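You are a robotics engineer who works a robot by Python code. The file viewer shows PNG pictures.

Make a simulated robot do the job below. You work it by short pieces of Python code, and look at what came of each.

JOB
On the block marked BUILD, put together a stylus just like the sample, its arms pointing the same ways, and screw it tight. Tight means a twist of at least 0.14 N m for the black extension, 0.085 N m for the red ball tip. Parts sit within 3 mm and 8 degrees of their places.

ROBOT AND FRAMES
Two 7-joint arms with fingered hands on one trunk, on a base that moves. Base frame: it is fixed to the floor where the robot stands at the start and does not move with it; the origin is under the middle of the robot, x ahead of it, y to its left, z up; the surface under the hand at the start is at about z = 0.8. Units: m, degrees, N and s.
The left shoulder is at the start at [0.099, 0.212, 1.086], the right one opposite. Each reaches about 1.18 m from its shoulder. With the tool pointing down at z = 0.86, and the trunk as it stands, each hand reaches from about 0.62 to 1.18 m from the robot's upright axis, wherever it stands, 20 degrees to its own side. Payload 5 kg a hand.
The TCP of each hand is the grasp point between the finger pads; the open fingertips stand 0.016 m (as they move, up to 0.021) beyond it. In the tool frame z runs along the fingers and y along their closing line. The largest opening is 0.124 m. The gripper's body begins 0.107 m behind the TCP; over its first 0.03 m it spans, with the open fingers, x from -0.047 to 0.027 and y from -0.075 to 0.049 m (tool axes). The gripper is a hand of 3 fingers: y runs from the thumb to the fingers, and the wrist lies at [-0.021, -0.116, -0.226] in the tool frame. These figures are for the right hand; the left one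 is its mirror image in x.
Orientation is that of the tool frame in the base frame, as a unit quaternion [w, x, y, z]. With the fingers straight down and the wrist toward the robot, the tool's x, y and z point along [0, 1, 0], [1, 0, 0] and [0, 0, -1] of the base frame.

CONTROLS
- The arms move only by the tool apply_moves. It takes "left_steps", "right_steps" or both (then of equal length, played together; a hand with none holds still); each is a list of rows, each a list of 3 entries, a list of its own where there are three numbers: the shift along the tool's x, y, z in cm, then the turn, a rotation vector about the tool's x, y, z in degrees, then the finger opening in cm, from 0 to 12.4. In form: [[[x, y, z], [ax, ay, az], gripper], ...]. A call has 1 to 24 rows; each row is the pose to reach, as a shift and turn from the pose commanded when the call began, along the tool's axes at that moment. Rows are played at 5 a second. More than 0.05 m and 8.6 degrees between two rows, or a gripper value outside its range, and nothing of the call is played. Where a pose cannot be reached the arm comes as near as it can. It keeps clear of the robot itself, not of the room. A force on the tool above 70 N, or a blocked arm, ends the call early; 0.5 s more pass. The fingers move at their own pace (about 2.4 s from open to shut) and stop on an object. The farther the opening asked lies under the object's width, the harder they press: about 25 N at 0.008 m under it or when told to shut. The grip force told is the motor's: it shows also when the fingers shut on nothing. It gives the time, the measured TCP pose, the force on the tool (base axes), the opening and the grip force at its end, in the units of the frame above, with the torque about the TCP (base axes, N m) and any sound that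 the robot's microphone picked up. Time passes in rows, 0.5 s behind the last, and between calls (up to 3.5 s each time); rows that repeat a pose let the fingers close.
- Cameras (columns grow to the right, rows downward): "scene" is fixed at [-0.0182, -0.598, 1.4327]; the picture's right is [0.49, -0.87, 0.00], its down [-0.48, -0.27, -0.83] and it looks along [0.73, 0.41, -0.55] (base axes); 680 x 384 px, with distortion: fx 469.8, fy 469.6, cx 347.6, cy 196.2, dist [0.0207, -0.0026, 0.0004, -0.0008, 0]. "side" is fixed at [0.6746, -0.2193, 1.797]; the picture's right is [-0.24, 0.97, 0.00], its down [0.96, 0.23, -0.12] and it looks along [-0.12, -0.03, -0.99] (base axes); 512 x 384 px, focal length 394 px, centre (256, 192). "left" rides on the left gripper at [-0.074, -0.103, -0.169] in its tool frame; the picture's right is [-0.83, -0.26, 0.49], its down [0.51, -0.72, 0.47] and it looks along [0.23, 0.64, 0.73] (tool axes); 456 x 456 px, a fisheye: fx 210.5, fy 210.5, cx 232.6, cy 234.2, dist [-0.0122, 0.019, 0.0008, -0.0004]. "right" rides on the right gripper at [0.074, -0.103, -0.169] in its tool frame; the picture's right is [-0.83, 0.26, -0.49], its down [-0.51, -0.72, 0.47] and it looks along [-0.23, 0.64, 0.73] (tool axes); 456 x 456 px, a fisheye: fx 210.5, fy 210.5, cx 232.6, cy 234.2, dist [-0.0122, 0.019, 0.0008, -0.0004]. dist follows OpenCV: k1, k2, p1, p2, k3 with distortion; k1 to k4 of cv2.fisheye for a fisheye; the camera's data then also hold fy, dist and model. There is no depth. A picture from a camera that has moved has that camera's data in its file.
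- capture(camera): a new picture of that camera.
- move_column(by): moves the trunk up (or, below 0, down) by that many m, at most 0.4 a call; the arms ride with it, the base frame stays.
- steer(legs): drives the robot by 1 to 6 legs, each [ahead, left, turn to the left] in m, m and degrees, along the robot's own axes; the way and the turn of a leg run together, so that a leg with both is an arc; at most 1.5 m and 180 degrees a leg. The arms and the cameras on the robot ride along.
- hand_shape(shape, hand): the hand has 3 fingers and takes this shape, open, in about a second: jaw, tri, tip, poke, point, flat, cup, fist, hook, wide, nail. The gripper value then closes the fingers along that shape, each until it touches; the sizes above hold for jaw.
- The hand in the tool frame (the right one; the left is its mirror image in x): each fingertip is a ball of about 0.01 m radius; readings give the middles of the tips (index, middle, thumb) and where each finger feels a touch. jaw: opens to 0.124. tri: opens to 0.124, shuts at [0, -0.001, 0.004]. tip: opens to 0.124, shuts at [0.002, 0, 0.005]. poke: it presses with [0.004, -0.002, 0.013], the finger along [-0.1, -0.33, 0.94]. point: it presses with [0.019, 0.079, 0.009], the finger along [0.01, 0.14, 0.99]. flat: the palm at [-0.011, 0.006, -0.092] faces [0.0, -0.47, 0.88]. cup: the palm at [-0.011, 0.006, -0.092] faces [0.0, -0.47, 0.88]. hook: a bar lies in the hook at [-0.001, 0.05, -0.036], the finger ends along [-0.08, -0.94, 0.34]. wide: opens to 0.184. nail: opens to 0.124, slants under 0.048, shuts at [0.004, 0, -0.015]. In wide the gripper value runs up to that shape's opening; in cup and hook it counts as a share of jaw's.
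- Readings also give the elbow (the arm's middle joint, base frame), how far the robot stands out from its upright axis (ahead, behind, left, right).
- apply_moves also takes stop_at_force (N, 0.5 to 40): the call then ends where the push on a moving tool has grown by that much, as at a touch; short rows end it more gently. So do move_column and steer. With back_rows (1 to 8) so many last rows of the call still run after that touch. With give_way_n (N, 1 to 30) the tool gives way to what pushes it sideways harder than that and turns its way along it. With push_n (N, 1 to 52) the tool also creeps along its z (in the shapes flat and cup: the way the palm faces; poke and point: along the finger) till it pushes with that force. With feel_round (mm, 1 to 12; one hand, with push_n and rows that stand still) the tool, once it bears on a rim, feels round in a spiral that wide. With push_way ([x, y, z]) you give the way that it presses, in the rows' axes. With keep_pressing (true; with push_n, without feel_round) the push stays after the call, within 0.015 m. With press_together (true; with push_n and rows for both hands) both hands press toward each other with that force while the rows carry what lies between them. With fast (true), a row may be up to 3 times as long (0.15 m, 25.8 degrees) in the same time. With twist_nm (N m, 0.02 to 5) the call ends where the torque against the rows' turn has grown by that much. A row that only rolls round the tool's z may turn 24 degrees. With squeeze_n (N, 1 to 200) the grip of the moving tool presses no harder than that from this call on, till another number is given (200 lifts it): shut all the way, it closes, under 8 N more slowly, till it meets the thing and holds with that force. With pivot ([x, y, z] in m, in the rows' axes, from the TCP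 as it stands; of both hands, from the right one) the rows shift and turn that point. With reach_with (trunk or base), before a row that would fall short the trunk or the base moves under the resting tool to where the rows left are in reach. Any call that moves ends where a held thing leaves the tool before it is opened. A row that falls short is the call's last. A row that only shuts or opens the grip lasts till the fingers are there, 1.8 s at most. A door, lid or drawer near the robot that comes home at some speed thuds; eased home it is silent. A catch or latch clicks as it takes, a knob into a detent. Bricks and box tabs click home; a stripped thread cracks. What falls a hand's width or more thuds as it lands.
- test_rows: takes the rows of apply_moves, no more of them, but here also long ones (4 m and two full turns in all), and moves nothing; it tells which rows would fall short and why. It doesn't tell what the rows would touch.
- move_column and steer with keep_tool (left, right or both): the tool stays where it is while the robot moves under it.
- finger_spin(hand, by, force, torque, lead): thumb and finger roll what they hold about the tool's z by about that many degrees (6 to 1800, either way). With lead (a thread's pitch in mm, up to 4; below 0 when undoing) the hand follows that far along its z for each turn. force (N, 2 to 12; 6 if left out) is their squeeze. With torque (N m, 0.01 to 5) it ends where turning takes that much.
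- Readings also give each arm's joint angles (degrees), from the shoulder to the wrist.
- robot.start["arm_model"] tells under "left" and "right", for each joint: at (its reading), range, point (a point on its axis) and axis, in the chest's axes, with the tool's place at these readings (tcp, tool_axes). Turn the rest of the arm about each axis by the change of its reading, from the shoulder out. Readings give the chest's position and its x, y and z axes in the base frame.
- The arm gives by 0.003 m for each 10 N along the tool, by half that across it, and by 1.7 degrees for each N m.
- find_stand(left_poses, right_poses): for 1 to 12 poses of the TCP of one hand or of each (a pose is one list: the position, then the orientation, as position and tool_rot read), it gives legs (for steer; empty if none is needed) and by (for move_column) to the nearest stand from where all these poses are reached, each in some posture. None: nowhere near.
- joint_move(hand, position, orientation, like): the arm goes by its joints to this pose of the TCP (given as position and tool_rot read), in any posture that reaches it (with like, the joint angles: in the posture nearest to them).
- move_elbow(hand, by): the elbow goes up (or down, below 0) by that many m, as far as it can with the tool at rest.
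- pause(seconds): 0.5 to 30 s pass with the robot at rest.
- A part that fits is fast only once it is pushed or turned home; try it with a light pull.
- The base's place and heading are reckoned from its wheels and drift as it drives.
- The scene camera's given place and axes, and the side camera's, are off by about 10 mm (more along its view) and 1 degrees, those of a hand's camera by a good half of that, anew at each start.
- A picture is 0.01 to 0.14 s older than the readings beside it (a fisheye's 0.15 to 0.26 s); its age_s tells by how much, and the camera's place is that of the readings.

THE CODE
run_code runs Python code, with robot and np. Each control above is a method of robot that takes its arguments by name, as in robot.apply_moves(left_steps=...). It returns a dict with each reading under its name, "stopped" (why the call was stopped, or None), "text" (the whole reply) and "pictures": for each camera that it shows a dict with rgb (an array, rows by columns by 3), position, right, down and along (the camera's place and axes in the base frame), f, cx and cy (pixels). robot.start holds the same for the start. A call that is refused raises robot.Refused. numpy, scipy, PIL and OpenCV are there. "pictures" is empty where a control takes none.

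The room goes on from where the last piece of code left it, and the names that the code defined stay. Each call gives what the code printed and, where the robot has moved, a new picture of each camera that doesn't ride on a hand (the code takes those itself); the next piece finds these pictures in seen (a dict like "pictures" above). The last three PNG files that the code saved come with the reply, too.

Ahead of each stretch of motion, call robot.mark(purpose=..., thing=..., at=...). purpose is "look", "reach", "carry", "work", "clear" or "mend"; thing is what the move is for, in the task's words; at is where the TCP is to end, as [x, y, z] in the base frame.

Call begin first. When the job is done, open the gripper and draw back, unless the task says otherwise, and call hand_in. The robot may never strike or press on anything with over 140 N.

Request:
begin()

```text
The code runs in /workdir/runs/start0.
clock: 0.0
left_position: [0.7735, 0.0144, 1.1307]
left_tool_rot: [0.0, 0.708, 0.707, 0.001]
left_ft_force: [-0.9, 0.2, -0.6]
left_moment: [0.04, -0.01, -0.01]
left_gripper_width: 0.1236
left_finger_force: 0.0
left_shape: jaw
left_fingertips: [[-0.0087, 0.0711, 0.0039], [0.0161, 0.0707, 0.0042], [-0.0002, -0.0722, 0.0023]]
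left_joint angles: [121.0, 20.8, -48.0, 100.2, 51.7, -115.2, 55.6]
left_elbow: [0.5562, 0.3542, 1.0722]
right_position: [0.5133, -0.597, 1.0908]
right_tool_rot: [0.0, 0.707, 0.707, 0.0]
right_ft_force: [-0.4, 0.8, -0.5]
right_moment: [-0.01, 0.02, -0.05]
right_gripper_width: 0.1238
right_finger_force: 0.0
right_shape: jaw
right_fingertips: [[0.0095, 0.0708, 0.0031], [-0.016, 0.0724, 0.0058], [0.0008, -0.0721, 0.0019]]
right_joint angles: [31.9, 74.1, 51.5, 115.3, 83.0, -103.2, 12.9]
right_elbow: [0.1121, -0.6774, 0.9826]
trunk travel left (down, up): [-0.275, 0.288]
robot x, y, heading: [-0.0022, -0.0022, 0.1]
stands out: [0.87, 0.297, 0.447, 0.756]
chest position: [0.0838, -0.0011, 1.099]
chest axes: [[0.8074, 0.0, -0.59], [0.0, 1.0, 0.0], [0.59, 0.0, 0.8074]]
at 0 s; pictures: scene, side
```

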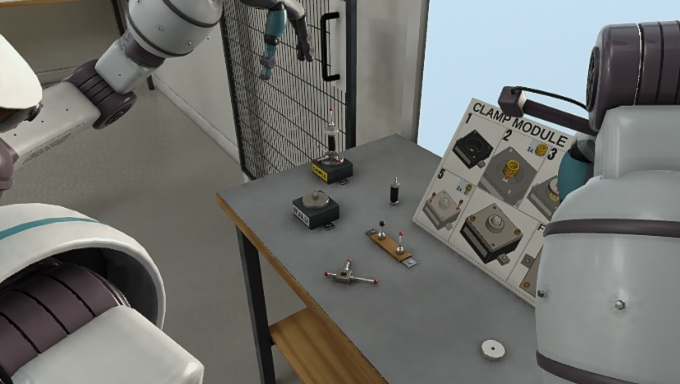

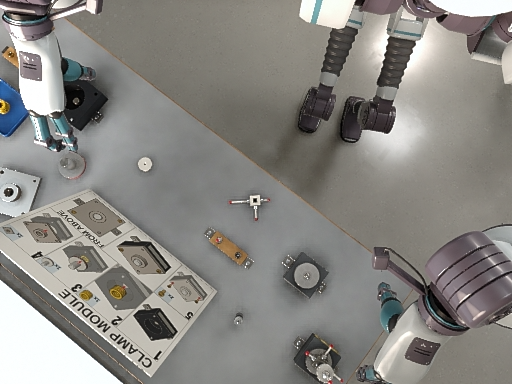

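```python
import cv2, pickle
from PIL import Image
print(robot.start.keys())
P=robot.start['pictures']
for k,v in P.items():
    print(k,{a:(b if a!='rgb' else b.shape) for a,b in v.items()})
def save(img,name,box=None,s=1):
    if box is not None:
        x0,y0,x1,y1=box; img=img[y0:y1,x0:x1]
    img=cv2.resize(img,None,fx=s,fy=s,interpolation=cv2.INTER_CUBIC)
    Image.fromarray(img).save(name)
save(P['scene']['rgb'],'a.png',(270,90,450,300),5)
save(P['side']['rgb'],'b.png',(190,180,370,384),5)
r=robot.capture(camera='left')
print(r.keys())
L0=r['pictures']['left']
print({a:(b if a!='rgb' else b.shape) for a,b in L0.items()})
save(L0['rgb'],'c.png',None,2)
print(robot.start['arm_model'])
```

```text
dict_keys(['stopped', 'text', 'clock', 'left_position', 'left_tool_rot', 'left_ft_force', 'left_moment', 'left_gripper_width', 'left_finger_force', 'left_shape', 'left_fingertips', 'left_joint angles', 'left_elbow', 'right_position', 'right_tool_rot', 'right_ft_force', 'right_moment', 'right_gripper_width', 'right_finger_force', 'right_shape', 'right_fingertips', 'right_joint angles', 'right_elbow', 'trunk travel left (down, up)', 'robot x, y, heading', 'stands out', 'chest position', 'chest axes', 'pictures', 'arm_model'])
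scene {'position': array([-0.0182, -0.598 ,  1.4327]), 'right': array([ 0.4907, -0.8713,  0.    ]), 'down': array([-0.4804, -0.2706, -0.8342]), 'along': array([ 0.7269,  0.4094, -0.5514]), 'f': 469.8, 'cx': 347.6, 'cy': 196.2, 'fy': 469.6, 'dist': array([ 0.0207, -0.0026,  0.0004, -0.0008,  0.    ]), 'model': 'radial', 'age_s': 0.025, 'rgb': (384, 680, 3)}
right {'position': array([ 0.4101, -0.5226,  1.2599]), 'right': array([ 0.2616, -0.8309,  0.491 ]), 'down': array([-0.7221, -0.5061, -0.4718]), 'along': array([ 0.6405, -0.2311, -0.7324]), 'f': 210.5, 'cx': 232.6, 'cy': 234.2, 'fy': 210.5, 'dist': array([-0.0122,  0.019 ,  0.0008, -0.0004]), 'model': 'fisheye', 'age_s': 0.256, 'rgb': (456, 456, 3)}
left {'position': array([ 0.6699, -0.0609,  1.2996]), 'right': array([-0.2617, -0.8301, -0.4924]), 'down': array([-0.7215,  0.5072, -0.4713]), 'along': array([ 0.641 ,  0.2319, -0.7316]), 'f': 210.5, 'cx': 232.6, 'cy': 234.2, 'fy': 210.5, 'dist': array([-0.0122,  0.019 ,  0.0008, -0.0004]), 'model': 'fisheye', 'age_s': 0.192, 'rgb': (456, 456, 3)}
side {'position': array([ 0.6746, -0.2193,  1.797 ]), 'right': array([-0.2365,  0.9716,  0.    ]), 'down': array([ 0.9647,  0.2348, -0.119 ]), 'along': array([-0.1156, -0.0281, -0.9929]), 'f': 393.5, 'cx': 256.0, 'cy': 192.0, 'age_s': 0.053, 'rgb': (384, 512, 3)}
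dict_keys(['stopped', 'text', 'taken', 'pictures'])
{'position': array([ 0.6699, -0.0609,  1.2996]), 'right': array([-0.2617, -0.8301, -0.4924]), 'down': array([-0.7215,  0.5072, -0.4713]), 'along': array([ 0.641 ,  0.2319, -0.7316]), 'f': 210.5, 'cx': 232.6, 'cy': 234.2, 'fy': 210.5, 'dist': array([-0.0122,  0.019 ,  0.0008, -0.0004]), 'model': 'fisheye', 'age_s': 0.192, 'rgb': (456, 456, 3)}
{'left': {'at': [120.99, 20.83, -48.01, 100.22, 51.73, -115.17, 55.6], 'range': [[-66.0, 170.0], [-23.0, 147.0], [-147.0, 147.0], [2.0, 144.0], [-164.0, 164.0], [-115.0, 115.0], [-172.0, 172.0]], 'point': [[0.02, 0.1279, 0.0], [0.02, 0.2117, 0.0], [0.135, 0.2628, 0.0691], [0.3991, 0.3569, 0.2557], [0.3901, 0.2595, 0.3639], [0.3126, 0.0353, 0.5479], [0.3652, 0.0353, 0.532]], 'axis': [[0.0, -1.0, 0.0], [-0.5149, 0.0, 0.8573], [-0.8012, -0.3556, -0.4812], [0.5866, -0.6253, -0.5146], [0.2582, 0.7467, -0.613], [-0.2393, -0.5653, -0.7894], [-0.9569, -0.0003, 0.2903]], 'slides': [False, False, False, False, False, False, False], 'tcp': [0.5391, 0.014, 0.434], 'tool_axes': [[-0.0004, 1.0, -0.0003], [0.8077, 0.0005, 0.5895], [0.5895, 0.0, -0.8077]]}, 'right': {'at': [31.91, 74.15, 51.51, 115.28, 82.99, -103.22, 12.93], 'range': [[-66.0, 170.0], [-23.0, 147.0], [-147.0, 147.0], [2.0, 144.0], [-164.0, 164.0], [-115.0, 115.0], [-172.0, 172.0]], 'point': [[0.02, -0.128, 0.0], [0.02, -0.2117, 0.0], [0.0407, -0.3498, -0.0333], [0.0938, -0.6796, -0.0762], [0.1084, -0.6834, 0.0688], [0.1252, -0.6181, 0.3615], [0.1779, -0.6181, 0.3455]], 'axis': [[0.0, -1.0, 0.0], [-0.8489, 0.0, -0.5286], [0.1444, -0.962, -0.2319], [-0.9809, -0.17, 0.0945], [0.0562, 0.2175, 0.9744], [0.0651, -0.9747, 0.2138], [0.957, 0.0004, -0.29]], 'slides': [False, False, False, False, False, False, False], 'tcp': [0.3517, -0.5966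, 0.2477], 'tool_axes': [[-0.0003, 1.0, 0.0003], [0.8075, 0.0001, 0.5898], [0.5898, 0.0004, -0.8075]]}}
at 0 s; pictures: a.png, b.png, c.png
```

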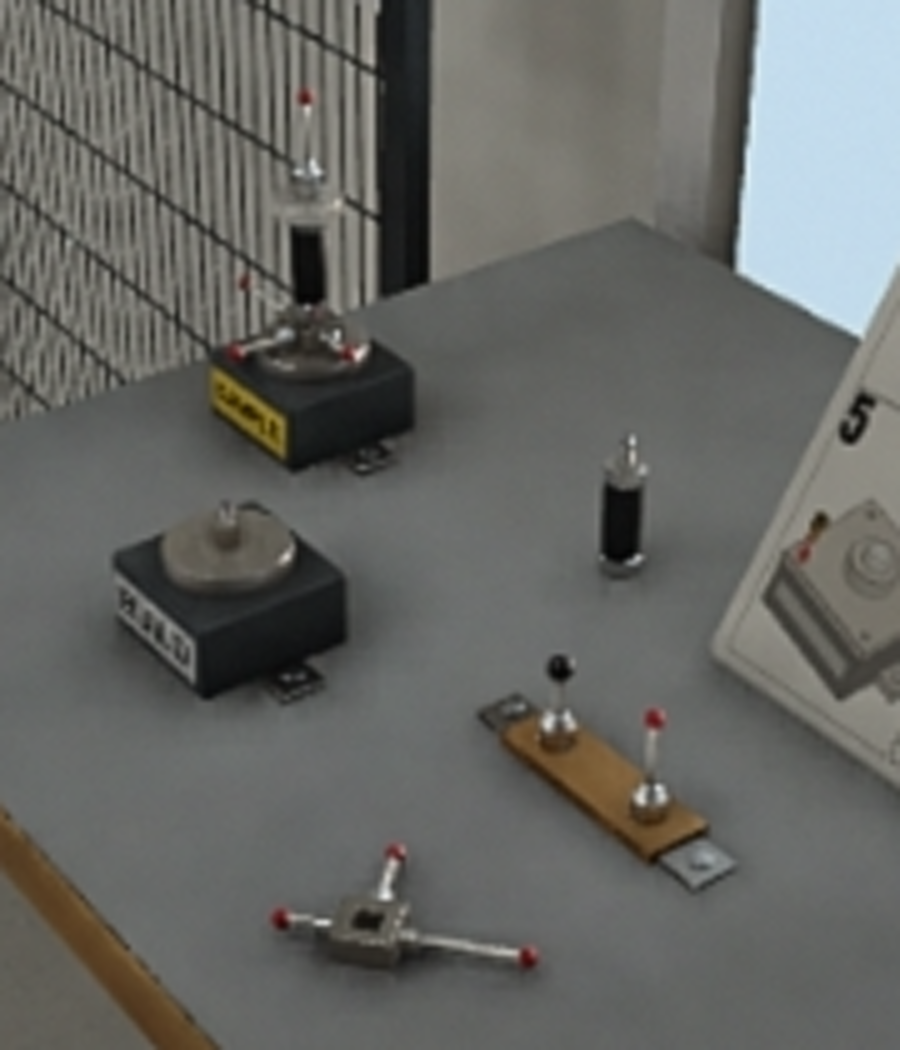

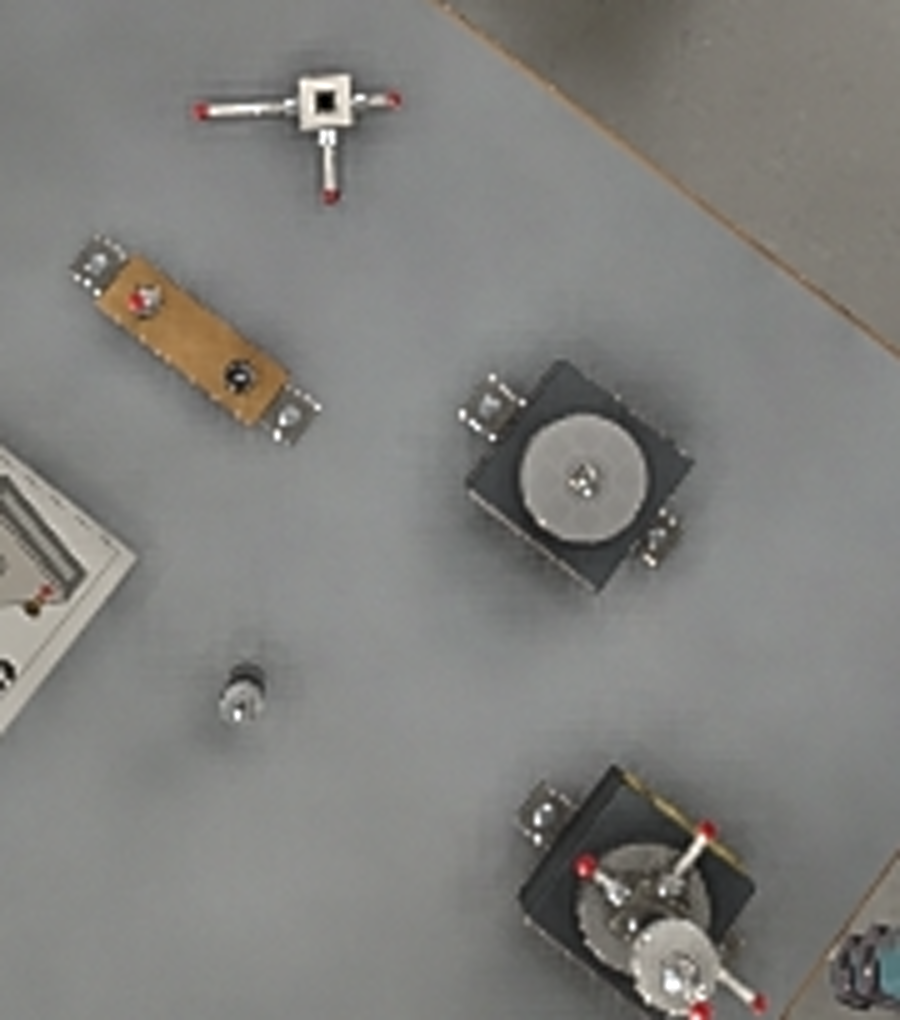

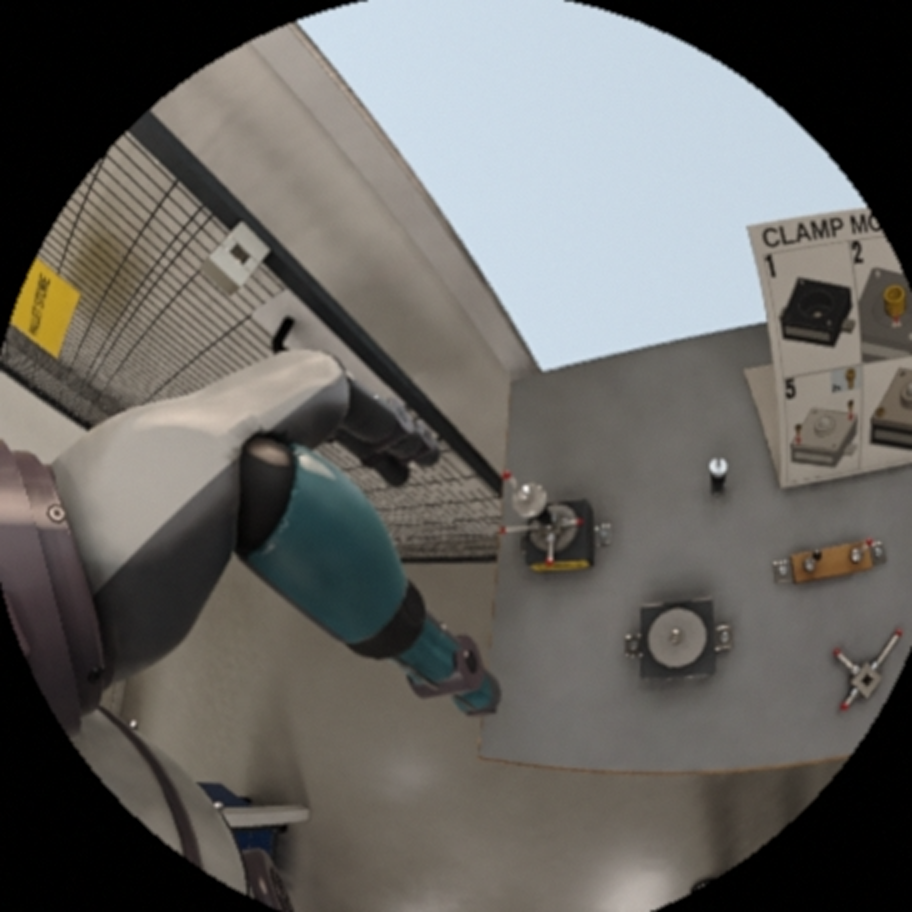

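```python
def avg(cam,n=8):
    acc=None
    for i in range(n):
        p=robot.capture(camera=cam)['pictures'][cam]
        a=p['rgb'].astype(np.float32)
        acc=a if acc is None else acc+a
    p=dict(p); p['rgb']=np.clip(acc/n+0.5,0,255).astype(np.uint8)
    return p
S0=avg('scene');D0=avg('side');L0=avg('left');R0=avg('right')
def savez(img,name,box,s,gamma=1.0,grid=10):
    x0,y0,x1,y1=box
    im=img[y0:y1,x0:x1]
    im=cv2.resize(im,None,fx=s,fy=s,interpolation=cv2.INTER_LANCZOS4)
    if gamma!=1: im=(255*(im/255.)**gamma).astype(np.uint8)
    im=np.ascontiguousarray(im)
    if grid:
        for x in range((x0//grid+1)*grid,x1,grid):
            X=int((x-x0+0.5)*s); cv2.line(im,(X,0),(X,8),(255,255,0),1); cv2.putText(im,str(x),(X-12,20),cv2.FONT_HERSHEY_SIMPLEX,0.4,(255,255,0),1)
        for y in range((y0//grid+1)*grid,y1,grid):
            Y=int((y-y0+0.5)*s); cv2.line(im,(0,Y),(8,Y),(255,255,0),1); cv2.putText(im,str(y),(10,Y+4),cv2.FONT_HERSHEY_SIMPLEX,0.4,(255,255,0),1)
    Image.fromarray(im).save(name)
savez(S0['rgb'],'a.png',(295,100,370,190),11,0.8)
savez(R0['rgb'],'b.png',(0,0,456,456),2,0.9,50)
savez(L0['rgb'],'c.png',(235,215,375,355),7,0.8)
```

```text
at 0 s; pictures: a.png, b.png, c.png
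```

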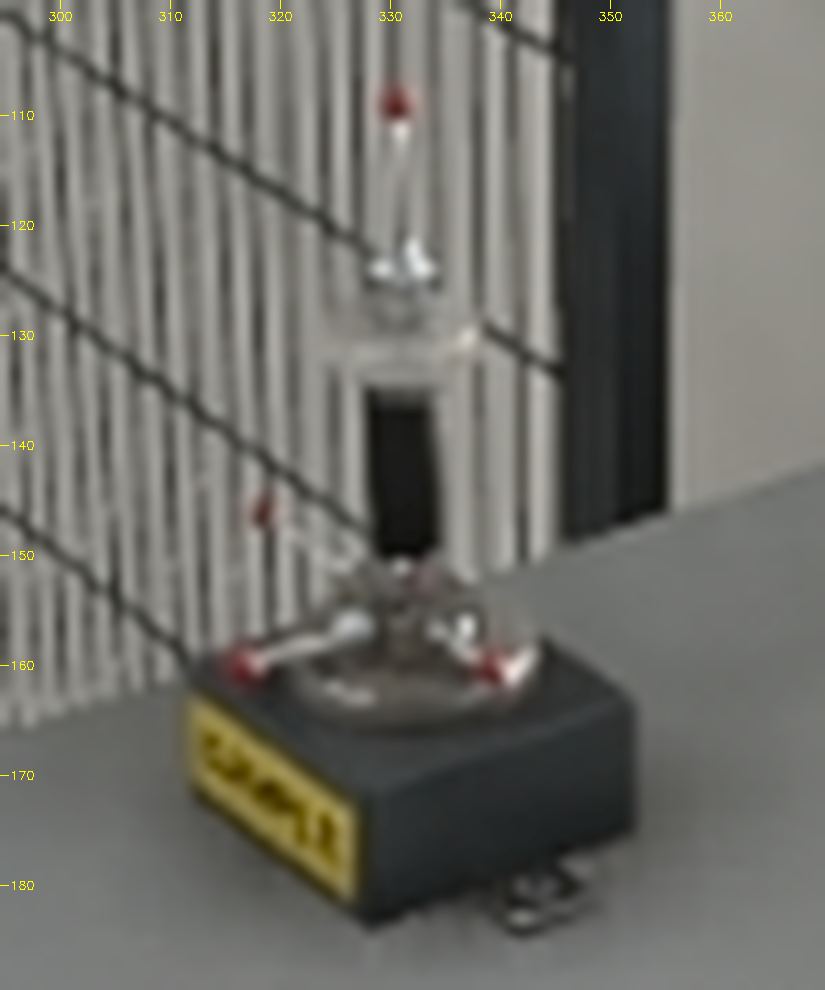

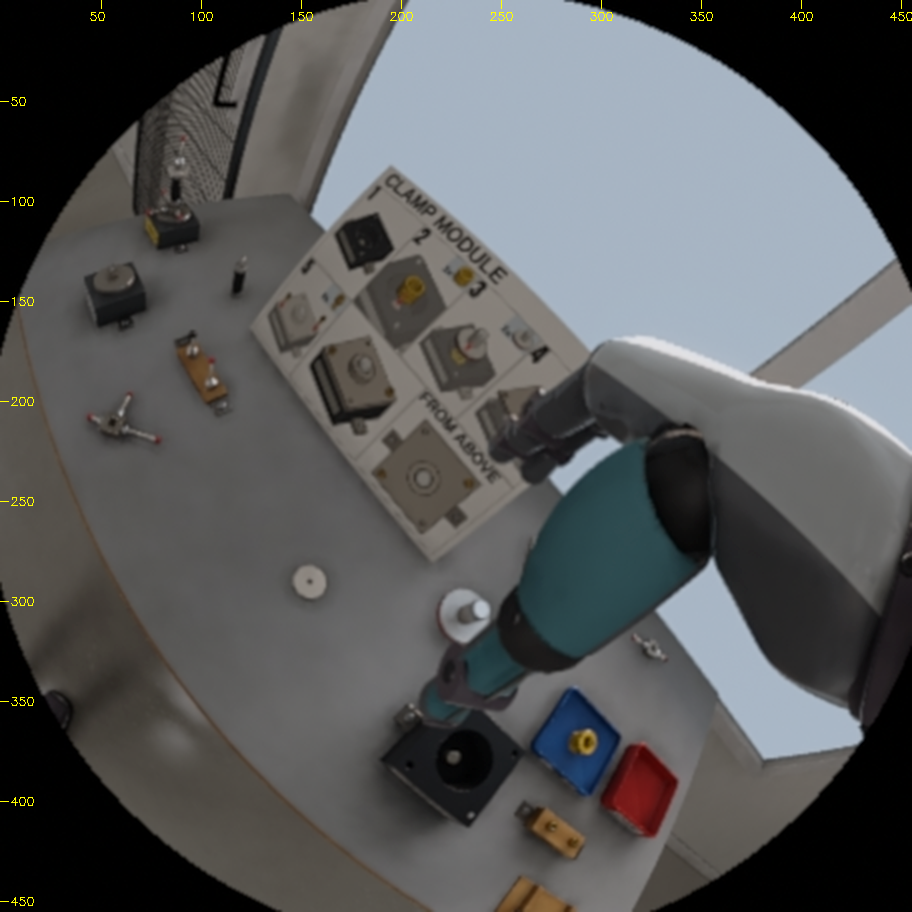

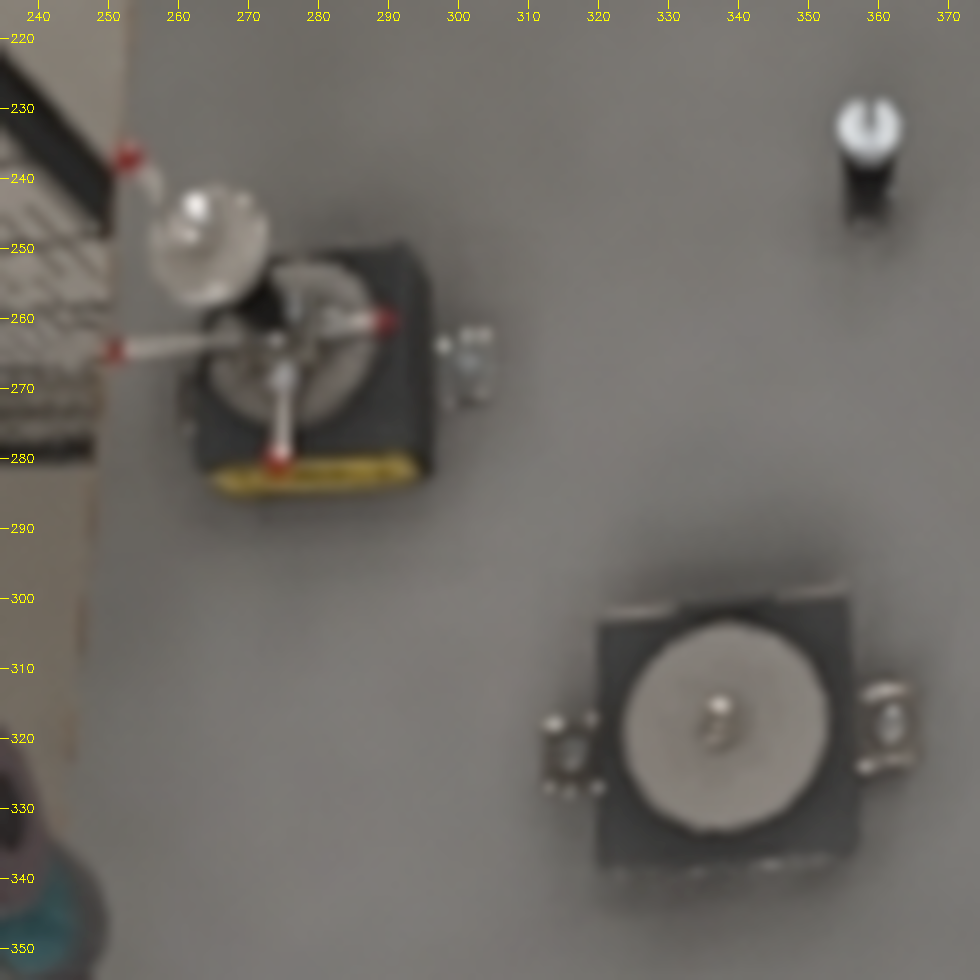

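```python
savez(S0['rgb'],'a.png',(285,170,425,295),8,0.8)
savez(D0['rgb'],'b.png',(195,185,345,335),7,0.9)
savez(D0['rgb'],'c.png',(280,320,360,384),12,0.9)
```

```text
at 0 s; pictures: a.png, b.png, c.png
```

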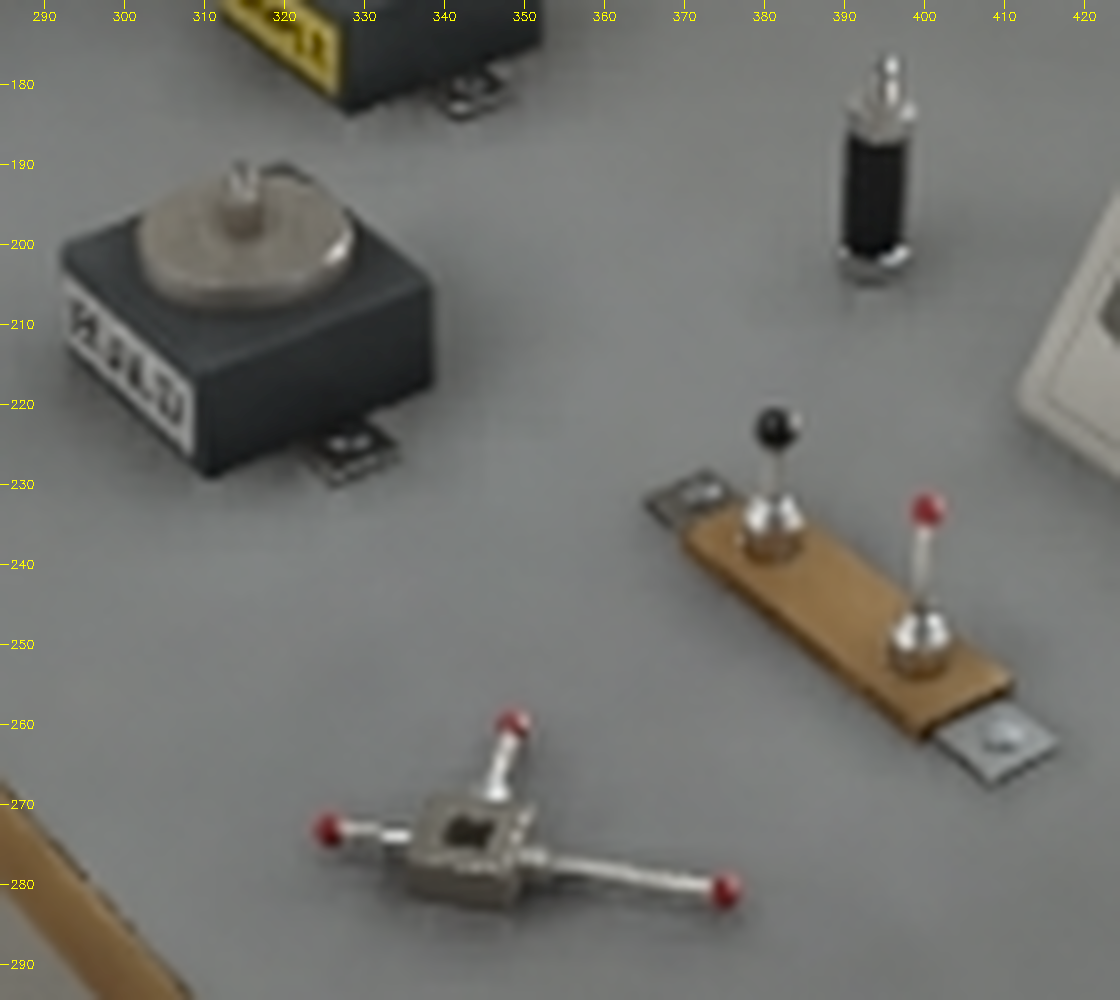

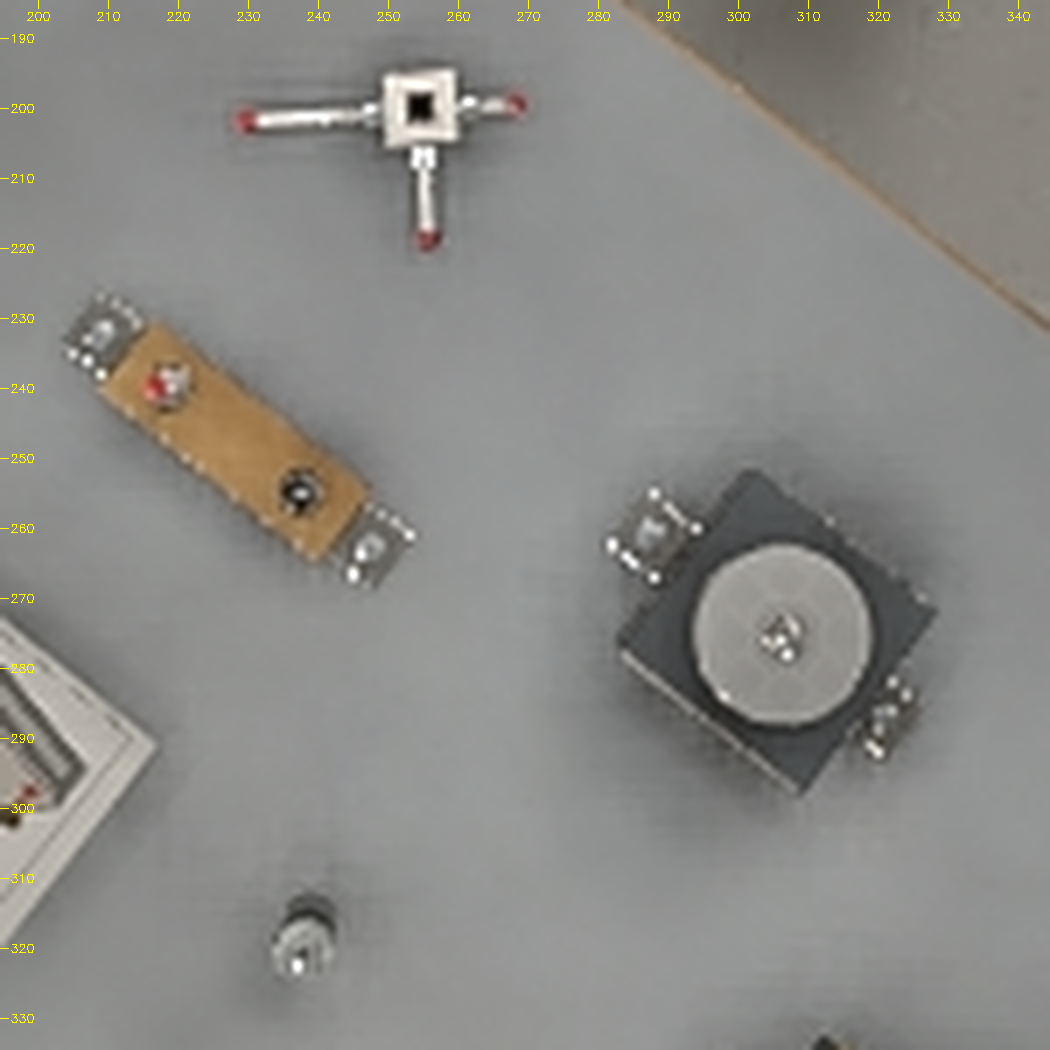

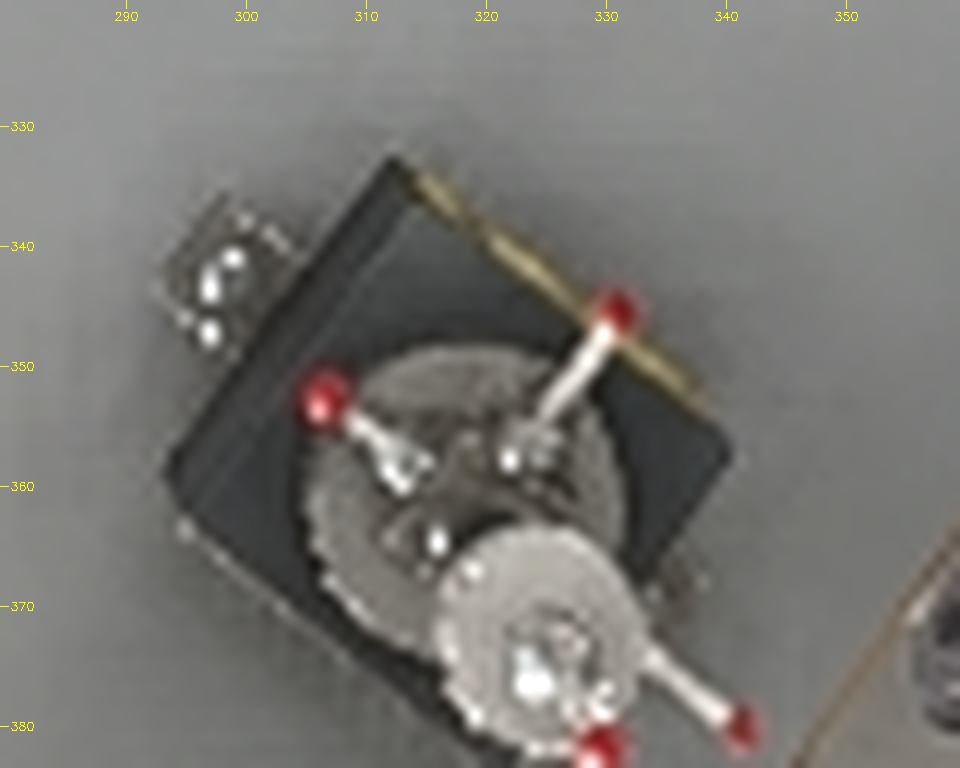

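```python
savez(R0['rgb'],'a.png',(30,55,150,235),6,0.7)
savez(L0['rgb'],'b.png',(346,215,456,365),7,0.8)
savez(S0['rgb'],'c.png',(465,325,520,375),14,0.9)
```

```text
at 0 s; pictures: a.png, b.png, c.png
```

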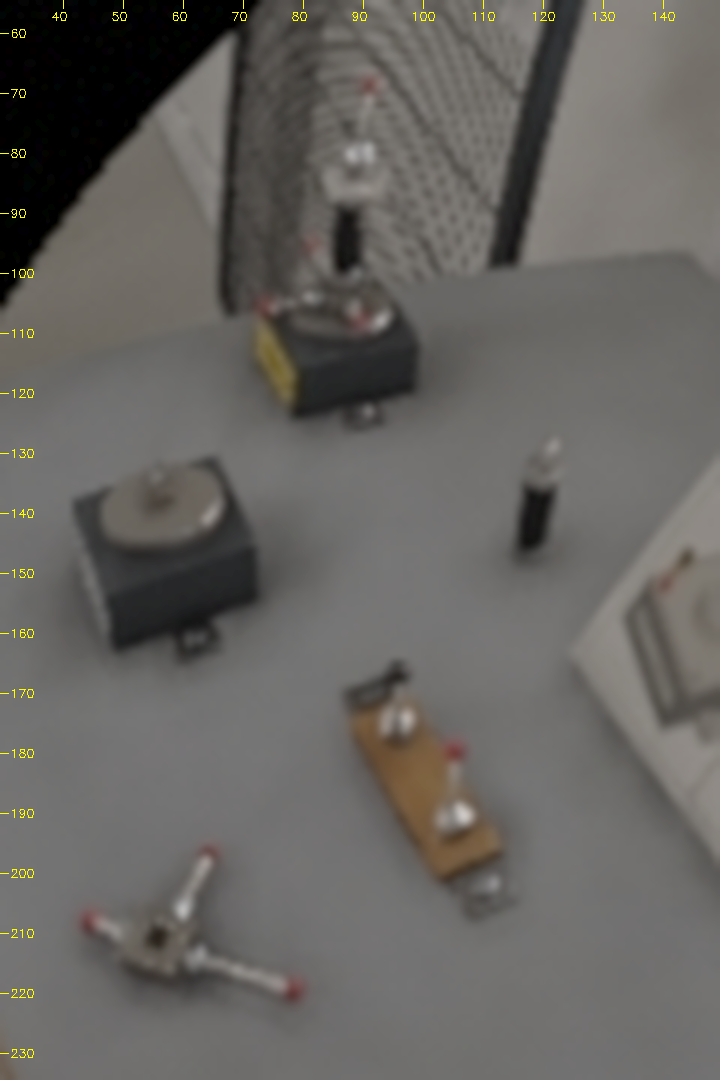

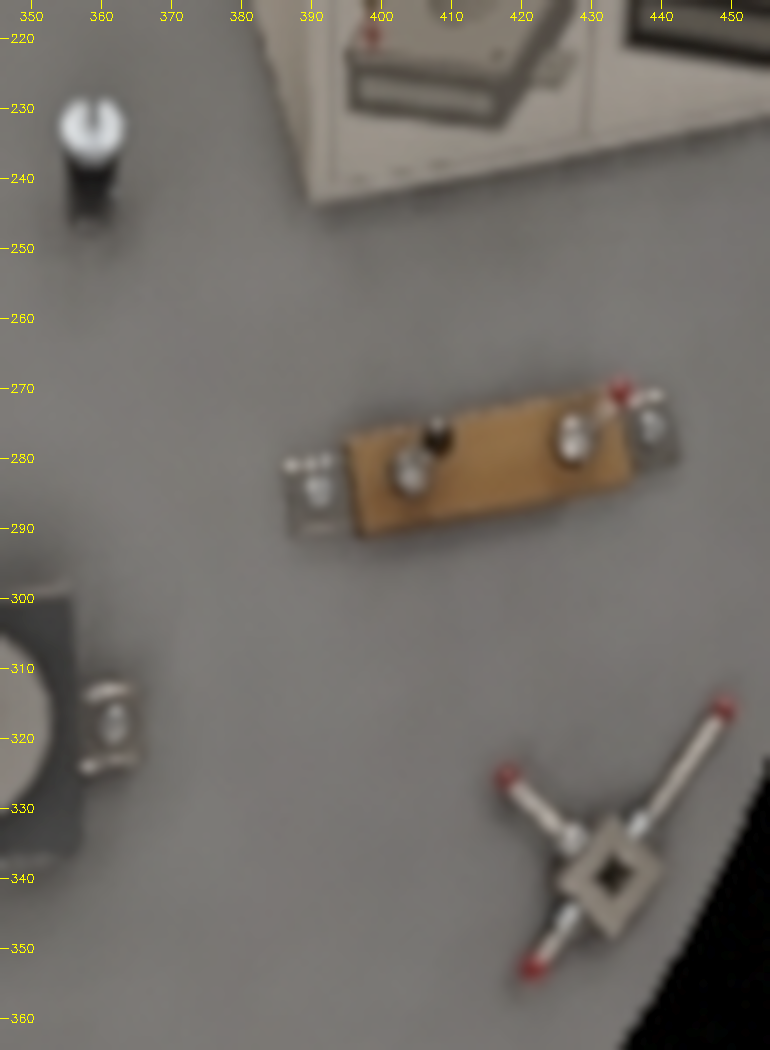

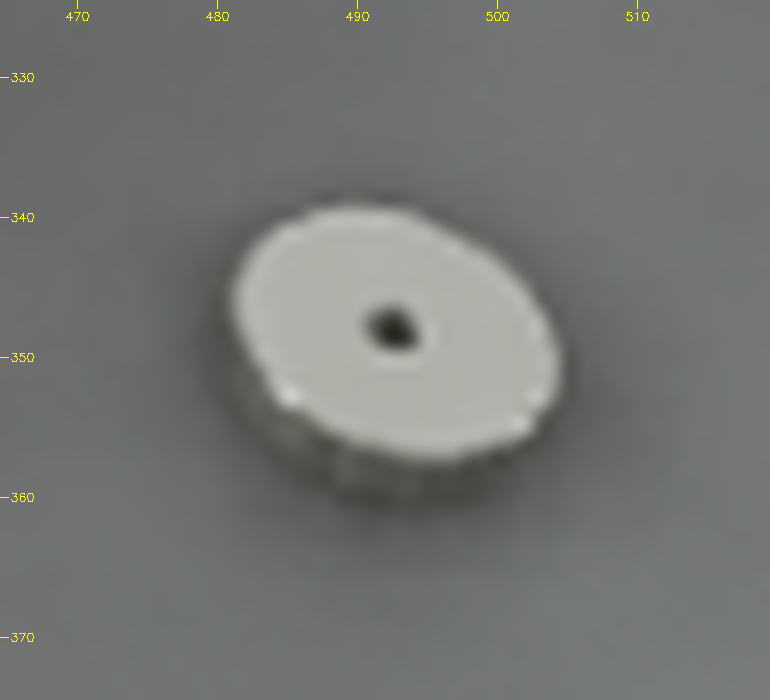

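```python
from scipy.spatial.transform import Rotation as Rot
from scipy.optimize import least_squares
np.set_printoptions(precision=4,suppress=True,linewidth=150)
def camR(p): 
    R=np.array([p['right'],p['down'],p['along']]).T
    u,s,vt=np.linalg.svd(R); return u@vt
def proj_c(p,Xc):
    Xc=np.atleast_2d(Xc); f=p['f']; fy=p.get('fy',f); m=p.get('model')
    if m=='fisheye':
        r=np.hypot(Xc[:,0],Xc[:,1]); th=np.arctan2(r,Xc[:,2]); k=p['dist']
        td=th*(1+k[0]*th**2+k[1]*th**4+k[2]*th**6+k[3]*th**8)
        s=td/np.maximum(r,1e-12); x=Xc[:,0]*s; y=Xc[:,1]*s
    else:
        x=Xc[:,0]/Xc[:,2]; y=Xc[:,1]/Xc[:,2]
        if m=='radial':
            k1,k2,p1,p2,k3=p['dist']; r2=x*x+y*y; d=1+k1*r2+k2*r2**2+k3*r2**3
            x,y=x*d+2*p1*x*y+p2*(r2+2*x*x), y*d+p1*(r2+2*y*y)+2*p2*x*y
    return np.stack([f*x+p['cx'],fy*y+p['cy']],1)
def campose(p,c=None):
    R=camR(p); t=np.array(p['position'])
    if c is not None:
        t=t+R@c[:3]; R=R@Rot.from_rotvec(c[3:]).as_matrix()
    return R,t
def proj(p,X,c=None):
    R,t=campose(p,c); return proj_c(p,(np.atleast_2d(X)-t)@R)
def ray(p,uv,c=None):
    R,t=campose(p,c); f=p['f']; fy=p.get('fy',f); m=p.get('model')
    K=np.array([[f,0,p['cx']],[0,fy,p['cy']],[0,0,1.]]); u=np.array(uv,float).reshape(1,1,2)
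    if m=='fisheye':
        x=(uv[0]-p['cx'])/f;y=(uv[1]-p['cy'])/fy; td=np.hypot(x,y); th=td;k=p['dist']
        for i in range(20): th=td/(1+k[0]*th**2+k[1]*th**4+k[2]*th**6+k[3]*th**8)
        d=np.array([x/td*np.sin(th),y/td*np.sin(th),np.cos(th)])
    else:
        n=cv2.undistortPoints(u,K,np.array(p['dist']) if m=='radial' else None).ravel(); d=np.array([n[0],n[1],1]); d/=np.linalg.norm(d)
    return t,R@d
def onz(p,uv,z,c=None):
    t,d=ray(p,uv,c); return t+d*(z-t[2])/d[2]
def red(p,uv,r=4):
    im=p['rgb'].astype(float); x,y=int(round(uv[0])),int(round(uv[1]))
    y0=max(y-r,0);x0=max(x-r,0)
    w=im[y0:y+r+1,x0:x+r+1]; w=w[...,0]-(w[...,1]+w[...,2])/2
    b=np.median(np.r_[w[0],w[-1],w[:,0],w[:,-1]]); w=np.clip(w-b-0.25*(w.max()-b),0,None)
    yy,xx=np.mgrid[y0:y0+w.shape[0],x0:x0+w.shape[1]]
    return np.array([(w*xx).sum()/w.sum(),(w*yy).sum()/w.sum()])
def Z(x0,y0,s): return lambda X,Y:np.array([x0+X/s-.5,y0+Y/s-.5])
views={'S0':(S0,'scene'),'D0':(D0,'side'),'L0':(L0,'left'),'R0':(R0,'right')}
obs=[]
def add(v,n,uv,sig=0.4,isred=False,r=4):
    if isred: uv=red(views[v][0],uv,r)
    obs.append((v,n,np.array(uv,float),sig))
z=Z(285,170,8)
for n,XY in dict(st_s=(329,830),st_m=(513,724),st_l=(724,890),tipball=(927,510)).items(): add('S0',n,z(*XY),0.3,True)
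for n,XY in dict(st_h=(469,832),blk=(777,428),ext_top=(889,64),b_near=(205,372),b_left=(62,250),b_right=(432,285),b_back=(285,163),b_nearb=(210,477),b_plate=(245,240),rk1=(1003,738),rk2=(703,491),b_lug=(350,443)).items(): add('S0',n,z(*XY),0.5)
z=Z(295,100,11)
for n,XY in dict(sa_top=(395,104),sa_l=(263,513),sa_m=(243,665),sa_s=(490,668)).items(): add('S0',n,z(*XY),0.3,True,3)
add('S0','disc',Z(465,325,14)(393,329),0.3)
z=Z(195,185,7)
for n,XY in dict(st_s=(516,104),st_m=(427,239),st_l=(246,121),tipball=(155,387)).items(): add('D0',n,z(*XY),0.3,True,3)
for n,XY in dict(st_h=(421,108),blk=(298,493),ext_top=(298,962),b_near=(752,467),b_left=(938,610),b_right=(617,645),b_back=(800,796),b_plate=(783,635),rk1=(102,335),rk2=(370,546),b_lug=(652,535)).items(): add('D0',n,z(*XY),0.5)
z=Z(280,320,12)
for n,XY in dict(sa_l=(740,725),sa_m=(618,310),sa_s=(325,400)).items(): add('D0',n,z(*XY),0.3,True,3)
add('D0','sa_top',z(600,748),0.6)
z=Z(235,215,7)
for n,XY in dict(sa_top=(127,160),sa_l=(113,351),sa_m=(279,462),sa_s=(384,321)).items(): add('L0',n,z(*XY),0.3,True,3)
for n,XY in dict(b_left=(597,872),b_near=(860,858),b_right=(850,585),b_back=(597,613),b_plate=(726,727),b_lug=(890,724)).items(): add('L0',n,z(*XY),0.6)
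z=Z(346,215,7)
for n,XY in dict(st_s=(532,969),st_m=(508,776),st_l=(723,711),tipball=(620,392)).items(): add('L0',n,z(*XY),0.3,True,3)
for n,XY in dict(st_h=(612,877),blk=(438,439),rk1=(652,427),rk2=(319,490)).items(): add('L0',n,z(*XY),0.5)
z=Z(30,55,6)
for n,XY in dict(st_s=(89,921),st_m=(208,853),st_l=(294,990),tipball=(456,751),sa_top=(369,86),sa_m=(265,305),sa_s=(360,320),sa_l=(311,245)).items(): add('R0',n,z(*XY),0.35,True,3)
for n,XY in dict(st_h=(158,936),blk=(398,673),rk1=(487,888),b_plate=(162,505),ext_top=(552,445),b_nearb=(114,650)).items(): add('R0',n,z(*XY),0.6)
def blobc(p,uv,r,sign=-1):
    im=p['rgb'].astype(float).mean(2); x,y=int(round(uv[0])),int(round(uv[1]))
    w=sign*im[y-r:y+r+1,x-r:x+r+1]; b=np.median(np.r_[w[0],w[-1],w[:,0],w[:,-1]]); w=np.clip(w-b-0.25*(w.max()-b),0,None)
    yy,xx=np.mgrid[y-r:y+r+1,x-r:x+r+1]; return np.array([(w*xx).sum()/w.sum(),(w*yy).sum()/w.sum()])
add('D0','disc',blobc(D0,(144.5,164),3),0.3); add('R0','disc',blobc(R0,(154.5,290.5),3),0.3)
print(obs[-2:],)
CAMS=['scene','side','left','right']
def BA(extra=None,verbose=True):
    global PT,CC
    names=sorted({o[1] for o in obs})
    X0=[]
    for n in names:
        A=np.zeros((3,3));b=np.zeros(3);k=0
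        for v,m,uv,s in obs:
            if m==n:
                t,d=ray(views[v][0],uv); M=np.eye(3)-np.outer(d,d); A+=M;b+=M@t;k+=1; last=(v,uv)
        X0.append(np.linalg.solve(A,b) if k>1 else onz(views[last[0]][0],last[1],0.82))
    sg={'scene':[.008,.008,.014]+[np.radians(.8)]*3,'side':[.008,.008,.014]+[np.radians(.8)]*3,'left':[.004]*3+[np.radians(.45)]*3,'right':[.004]*3+[np.radians(.45)]*3}
    def un(x): return {c:x[6*i:6*i+6] for i,c in enumerate(CAMS)},{n:x[24+3*i:27+3*i] for i,n in enumerate(names)}
    byv={}
    for o in obs: byv.setdefault(o[0],[]).append(o)
    def res(x):
        C,Pt=un(x); r=[]
        for v,os_ in byv.items():
            r.append(((proj(views[v][0],np.array([Pt[o[1]] for o in os_]),C[views[v][1]])-np.array([o[2] for o in os_]))/np.array([o[3] for o in os_])[:,None]).ravel())
        for c in CAMS: r.append(C[c]/sg[c])
        if extra: r.append(np.array(extra(Pt,C)))
        return np.concatenate(r)
    s=least_squares(res,np.r_[np.zeros(24),np.ravel(X0)],x_scale=0.001,loss='soft_l1',f_scale=2)
    CC,PT=un(s.x)
    cov=np.linalg.pinv(s.jac.T@s.jac); sd=np.sqrt(np.diag(cov))
    if verbose:
        for i,c in enumerate(CAMS): print(c,CC[c][:3]*1000,np.degrees(CC[c][3:]))
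        for i,n in enumerate(names): print(n,PT[n],(sd[24+3*i:27+3*i]*1000).round(1))
    for v,n,uv,sg_ in obs:
        e=proj(views[v][0],PT[n],CC[views[v][1]])[0]-uv
        if np.abs(e).max()>2*sg_: print('resid',v,n,e)
def ex(P,C):
    r=[]
    for a,b in [('st_s','st_m'),('st_s','st_l'),('sa_s','sa_m'),('sa_s','sa_l'),('b_near','b_left'),('b_near','b_right'),('b_near','b_back'),('rk1','rk2'),('rk1','b_lug')]: r.append((P[a][2]-P[b][2])/0.0005)
    r+=list((P['b_near'][:2]-P['b_nearb'][:2])/0.0005)
    return r
BA(ex)
```

```text
[('D0', 'disc', array([144.4175, 163.9342]), 0.3), ('R0', 'disc', array([154.3894, 290.2705]), 0.3)]
scene [-1.92   -3.8178 -4.6058] [ 0.6583 -0.8149 -0.0656]
side [  7.082    3.9116 -20.7217] [0.4822 0.1767 0.3129]
left [ 2.5556 -2.001  -1.8358] [ 0.3183  0.0766 -0.105 ]
right [-2.6868  1.18    2.0288] [-0.2259 -0.1206 -0.2934]
b_back [ 0.7797 -0.0524  0.8352] [5.  4.6 6.1]
b_left [ 0.7066 -0.0198  0.8352] [4.5 4.7 6.1]
b_lug [ 0.7054 -0.1201  0.8016] [4.5 4.2 6.3]
b_near [ 0.6735 -0.0928  0.8353] [4.3 4.2 6.1]
b_nearb [ 0.6735 -0.0928  0.8007] [4.3 4.2 6.4]
b_plate [ 0.7271 -0.0721  0.8436] [4.6 4.4 6.1]
b_right [ 0.7449 -0.1256  0.8353] [4.7 4.1 6.1]
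blk [ 0.7192 -0.2473  0.8442] [4.3 3.6 5.9]
disc [ 0.5472 -0.5405  0.8029] [3.9 4.2 6.2]
ext_top [ 0.8673 -0.2096  0.8702] [5.5 3.9 6.1]
rk1 [ 0.681  -0.333   0.8016] [4.2 3.6 6.3]
rk2 [ 0.7337 -0.2186  0.8017] [4.6 3.8 6.3]
sa_l [0.942  0.0578 0.855 ] [6.6 5.7 6.5]
sa_m [0.8715 0.0183 0.8549] [5.8 5.2 6.5]
sa_s [ 0.9005 -0.034   0.855 ] [6.  4.9 6.5]
sa_top [ 0.9151 -0.0018  0.9848] [6.  4.9 5.3]
st_h [ 0.5736 -0.2371  0.8098] [3.8 3.6 6.1]
st_l [ 0.5923 -0.2989  0.8043] [3.8 3.5 6.1]
st_m [ 0.6194 -0.2237  0.8046] [4.  3.6 6.1]
st_s [ 0.5633 -0.2034  0.8044] [3.8 3.6 6.1]
tipball [ 0.6941 -0.3027  0.853 ] [4.1 3.5 5.7]
resid D0 tipball [0.9422 0.0337]
resid R0 tipball [ 0.9998 -0.1608]
at 0 s; pictures: none, as the robot has not moved
```

```python
ST=dict(robot.start)
def q2R(q): return Rot.from_quat([q[1],q[2],q[3],q[0]]).as_matrix()
def R2q(R):
    q=Rot.from_matrix(R).as_quat(); return [q[3],q[0],q[1],q[2]]
def Ryaw(psi):
    c,s=np.cos(np.radians(psi)),np.sin(np.radians(psi))
    return np.array([[-s,c,0],[c,s,0],[0,0,-1.]]).T
CMD={h:(np.array(ST[h+'_position']),q2R(ST[h+'_tool_rot'])) for h in ['left','right']}
def mkrows(h,poses,base=None):
    p0,R0_=base or CMD[h]
    return [[list(map(float,R0_.T@(np.array(p)-p0)*100)),list(map(float,np.degrees(Rot.from_matrix(R0_.T@R).as_rotvec()))),float(g)] for p,R,g in poses]
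def test(h,poses):
    r=robot.test_rows(**{h+'_steps':mkrows(h,poses)}); print(r['text']); return r
star=PT['st_h']; bp=PT['b_plate']
r=test('right',[([star[0],star[1],0.9],Ryaw(16.5),6),([star[0],star[1],0.815],Ryaw(16.5),6),([star[0],star[1],0.9],Ryaw(16.5),6)]+[([star[0]+(bp[0]-star[0])*t,star[1]+(bp[1]-star[1])*t,0.9],Ryaw(16.5+139*t),6) for t in np.linspace(0.1,1,10)]+[([bp[0],bp[1],0.855],Ryaw(155.5),6)])
print(r.keys())
# board corners
for a,b in [((411.5,219),(216.5,291)),((473,98),(148,376))]:
    A=np.zeros((3,3));B=np.zeros(3)
    for p,uv,c in [(S0,a,CC['scene']),(D0,b,CC['side'])]:
        t,d=ray(p,uv,c); M=np.eye(3)-np.outer(d,d);A+=M;B+=M@t
    print(np.linalg.solve(A,B))
print(onz(D0,(90,190),0.8,CC['side']))
```

```text
every row is in reach
right fingertips at the last pose, as now bent (base frame): [[0.658, -0.05, 0.851], [0.668, -0.027, 0.85], [0.792, -0.101, 0.853]]
dict_keys(['stopped', 'text', 'every row is in reach', 'right fingertips at the last pose, as now bent (base frame)', 'pictures'])
[ 0.8191 -0.277   0.8029]
[ 0.958  -0.3433  1.0629]
[ 0.6463 -0.6606  0.8   ]
at 0 s; pictures: scene, side
```

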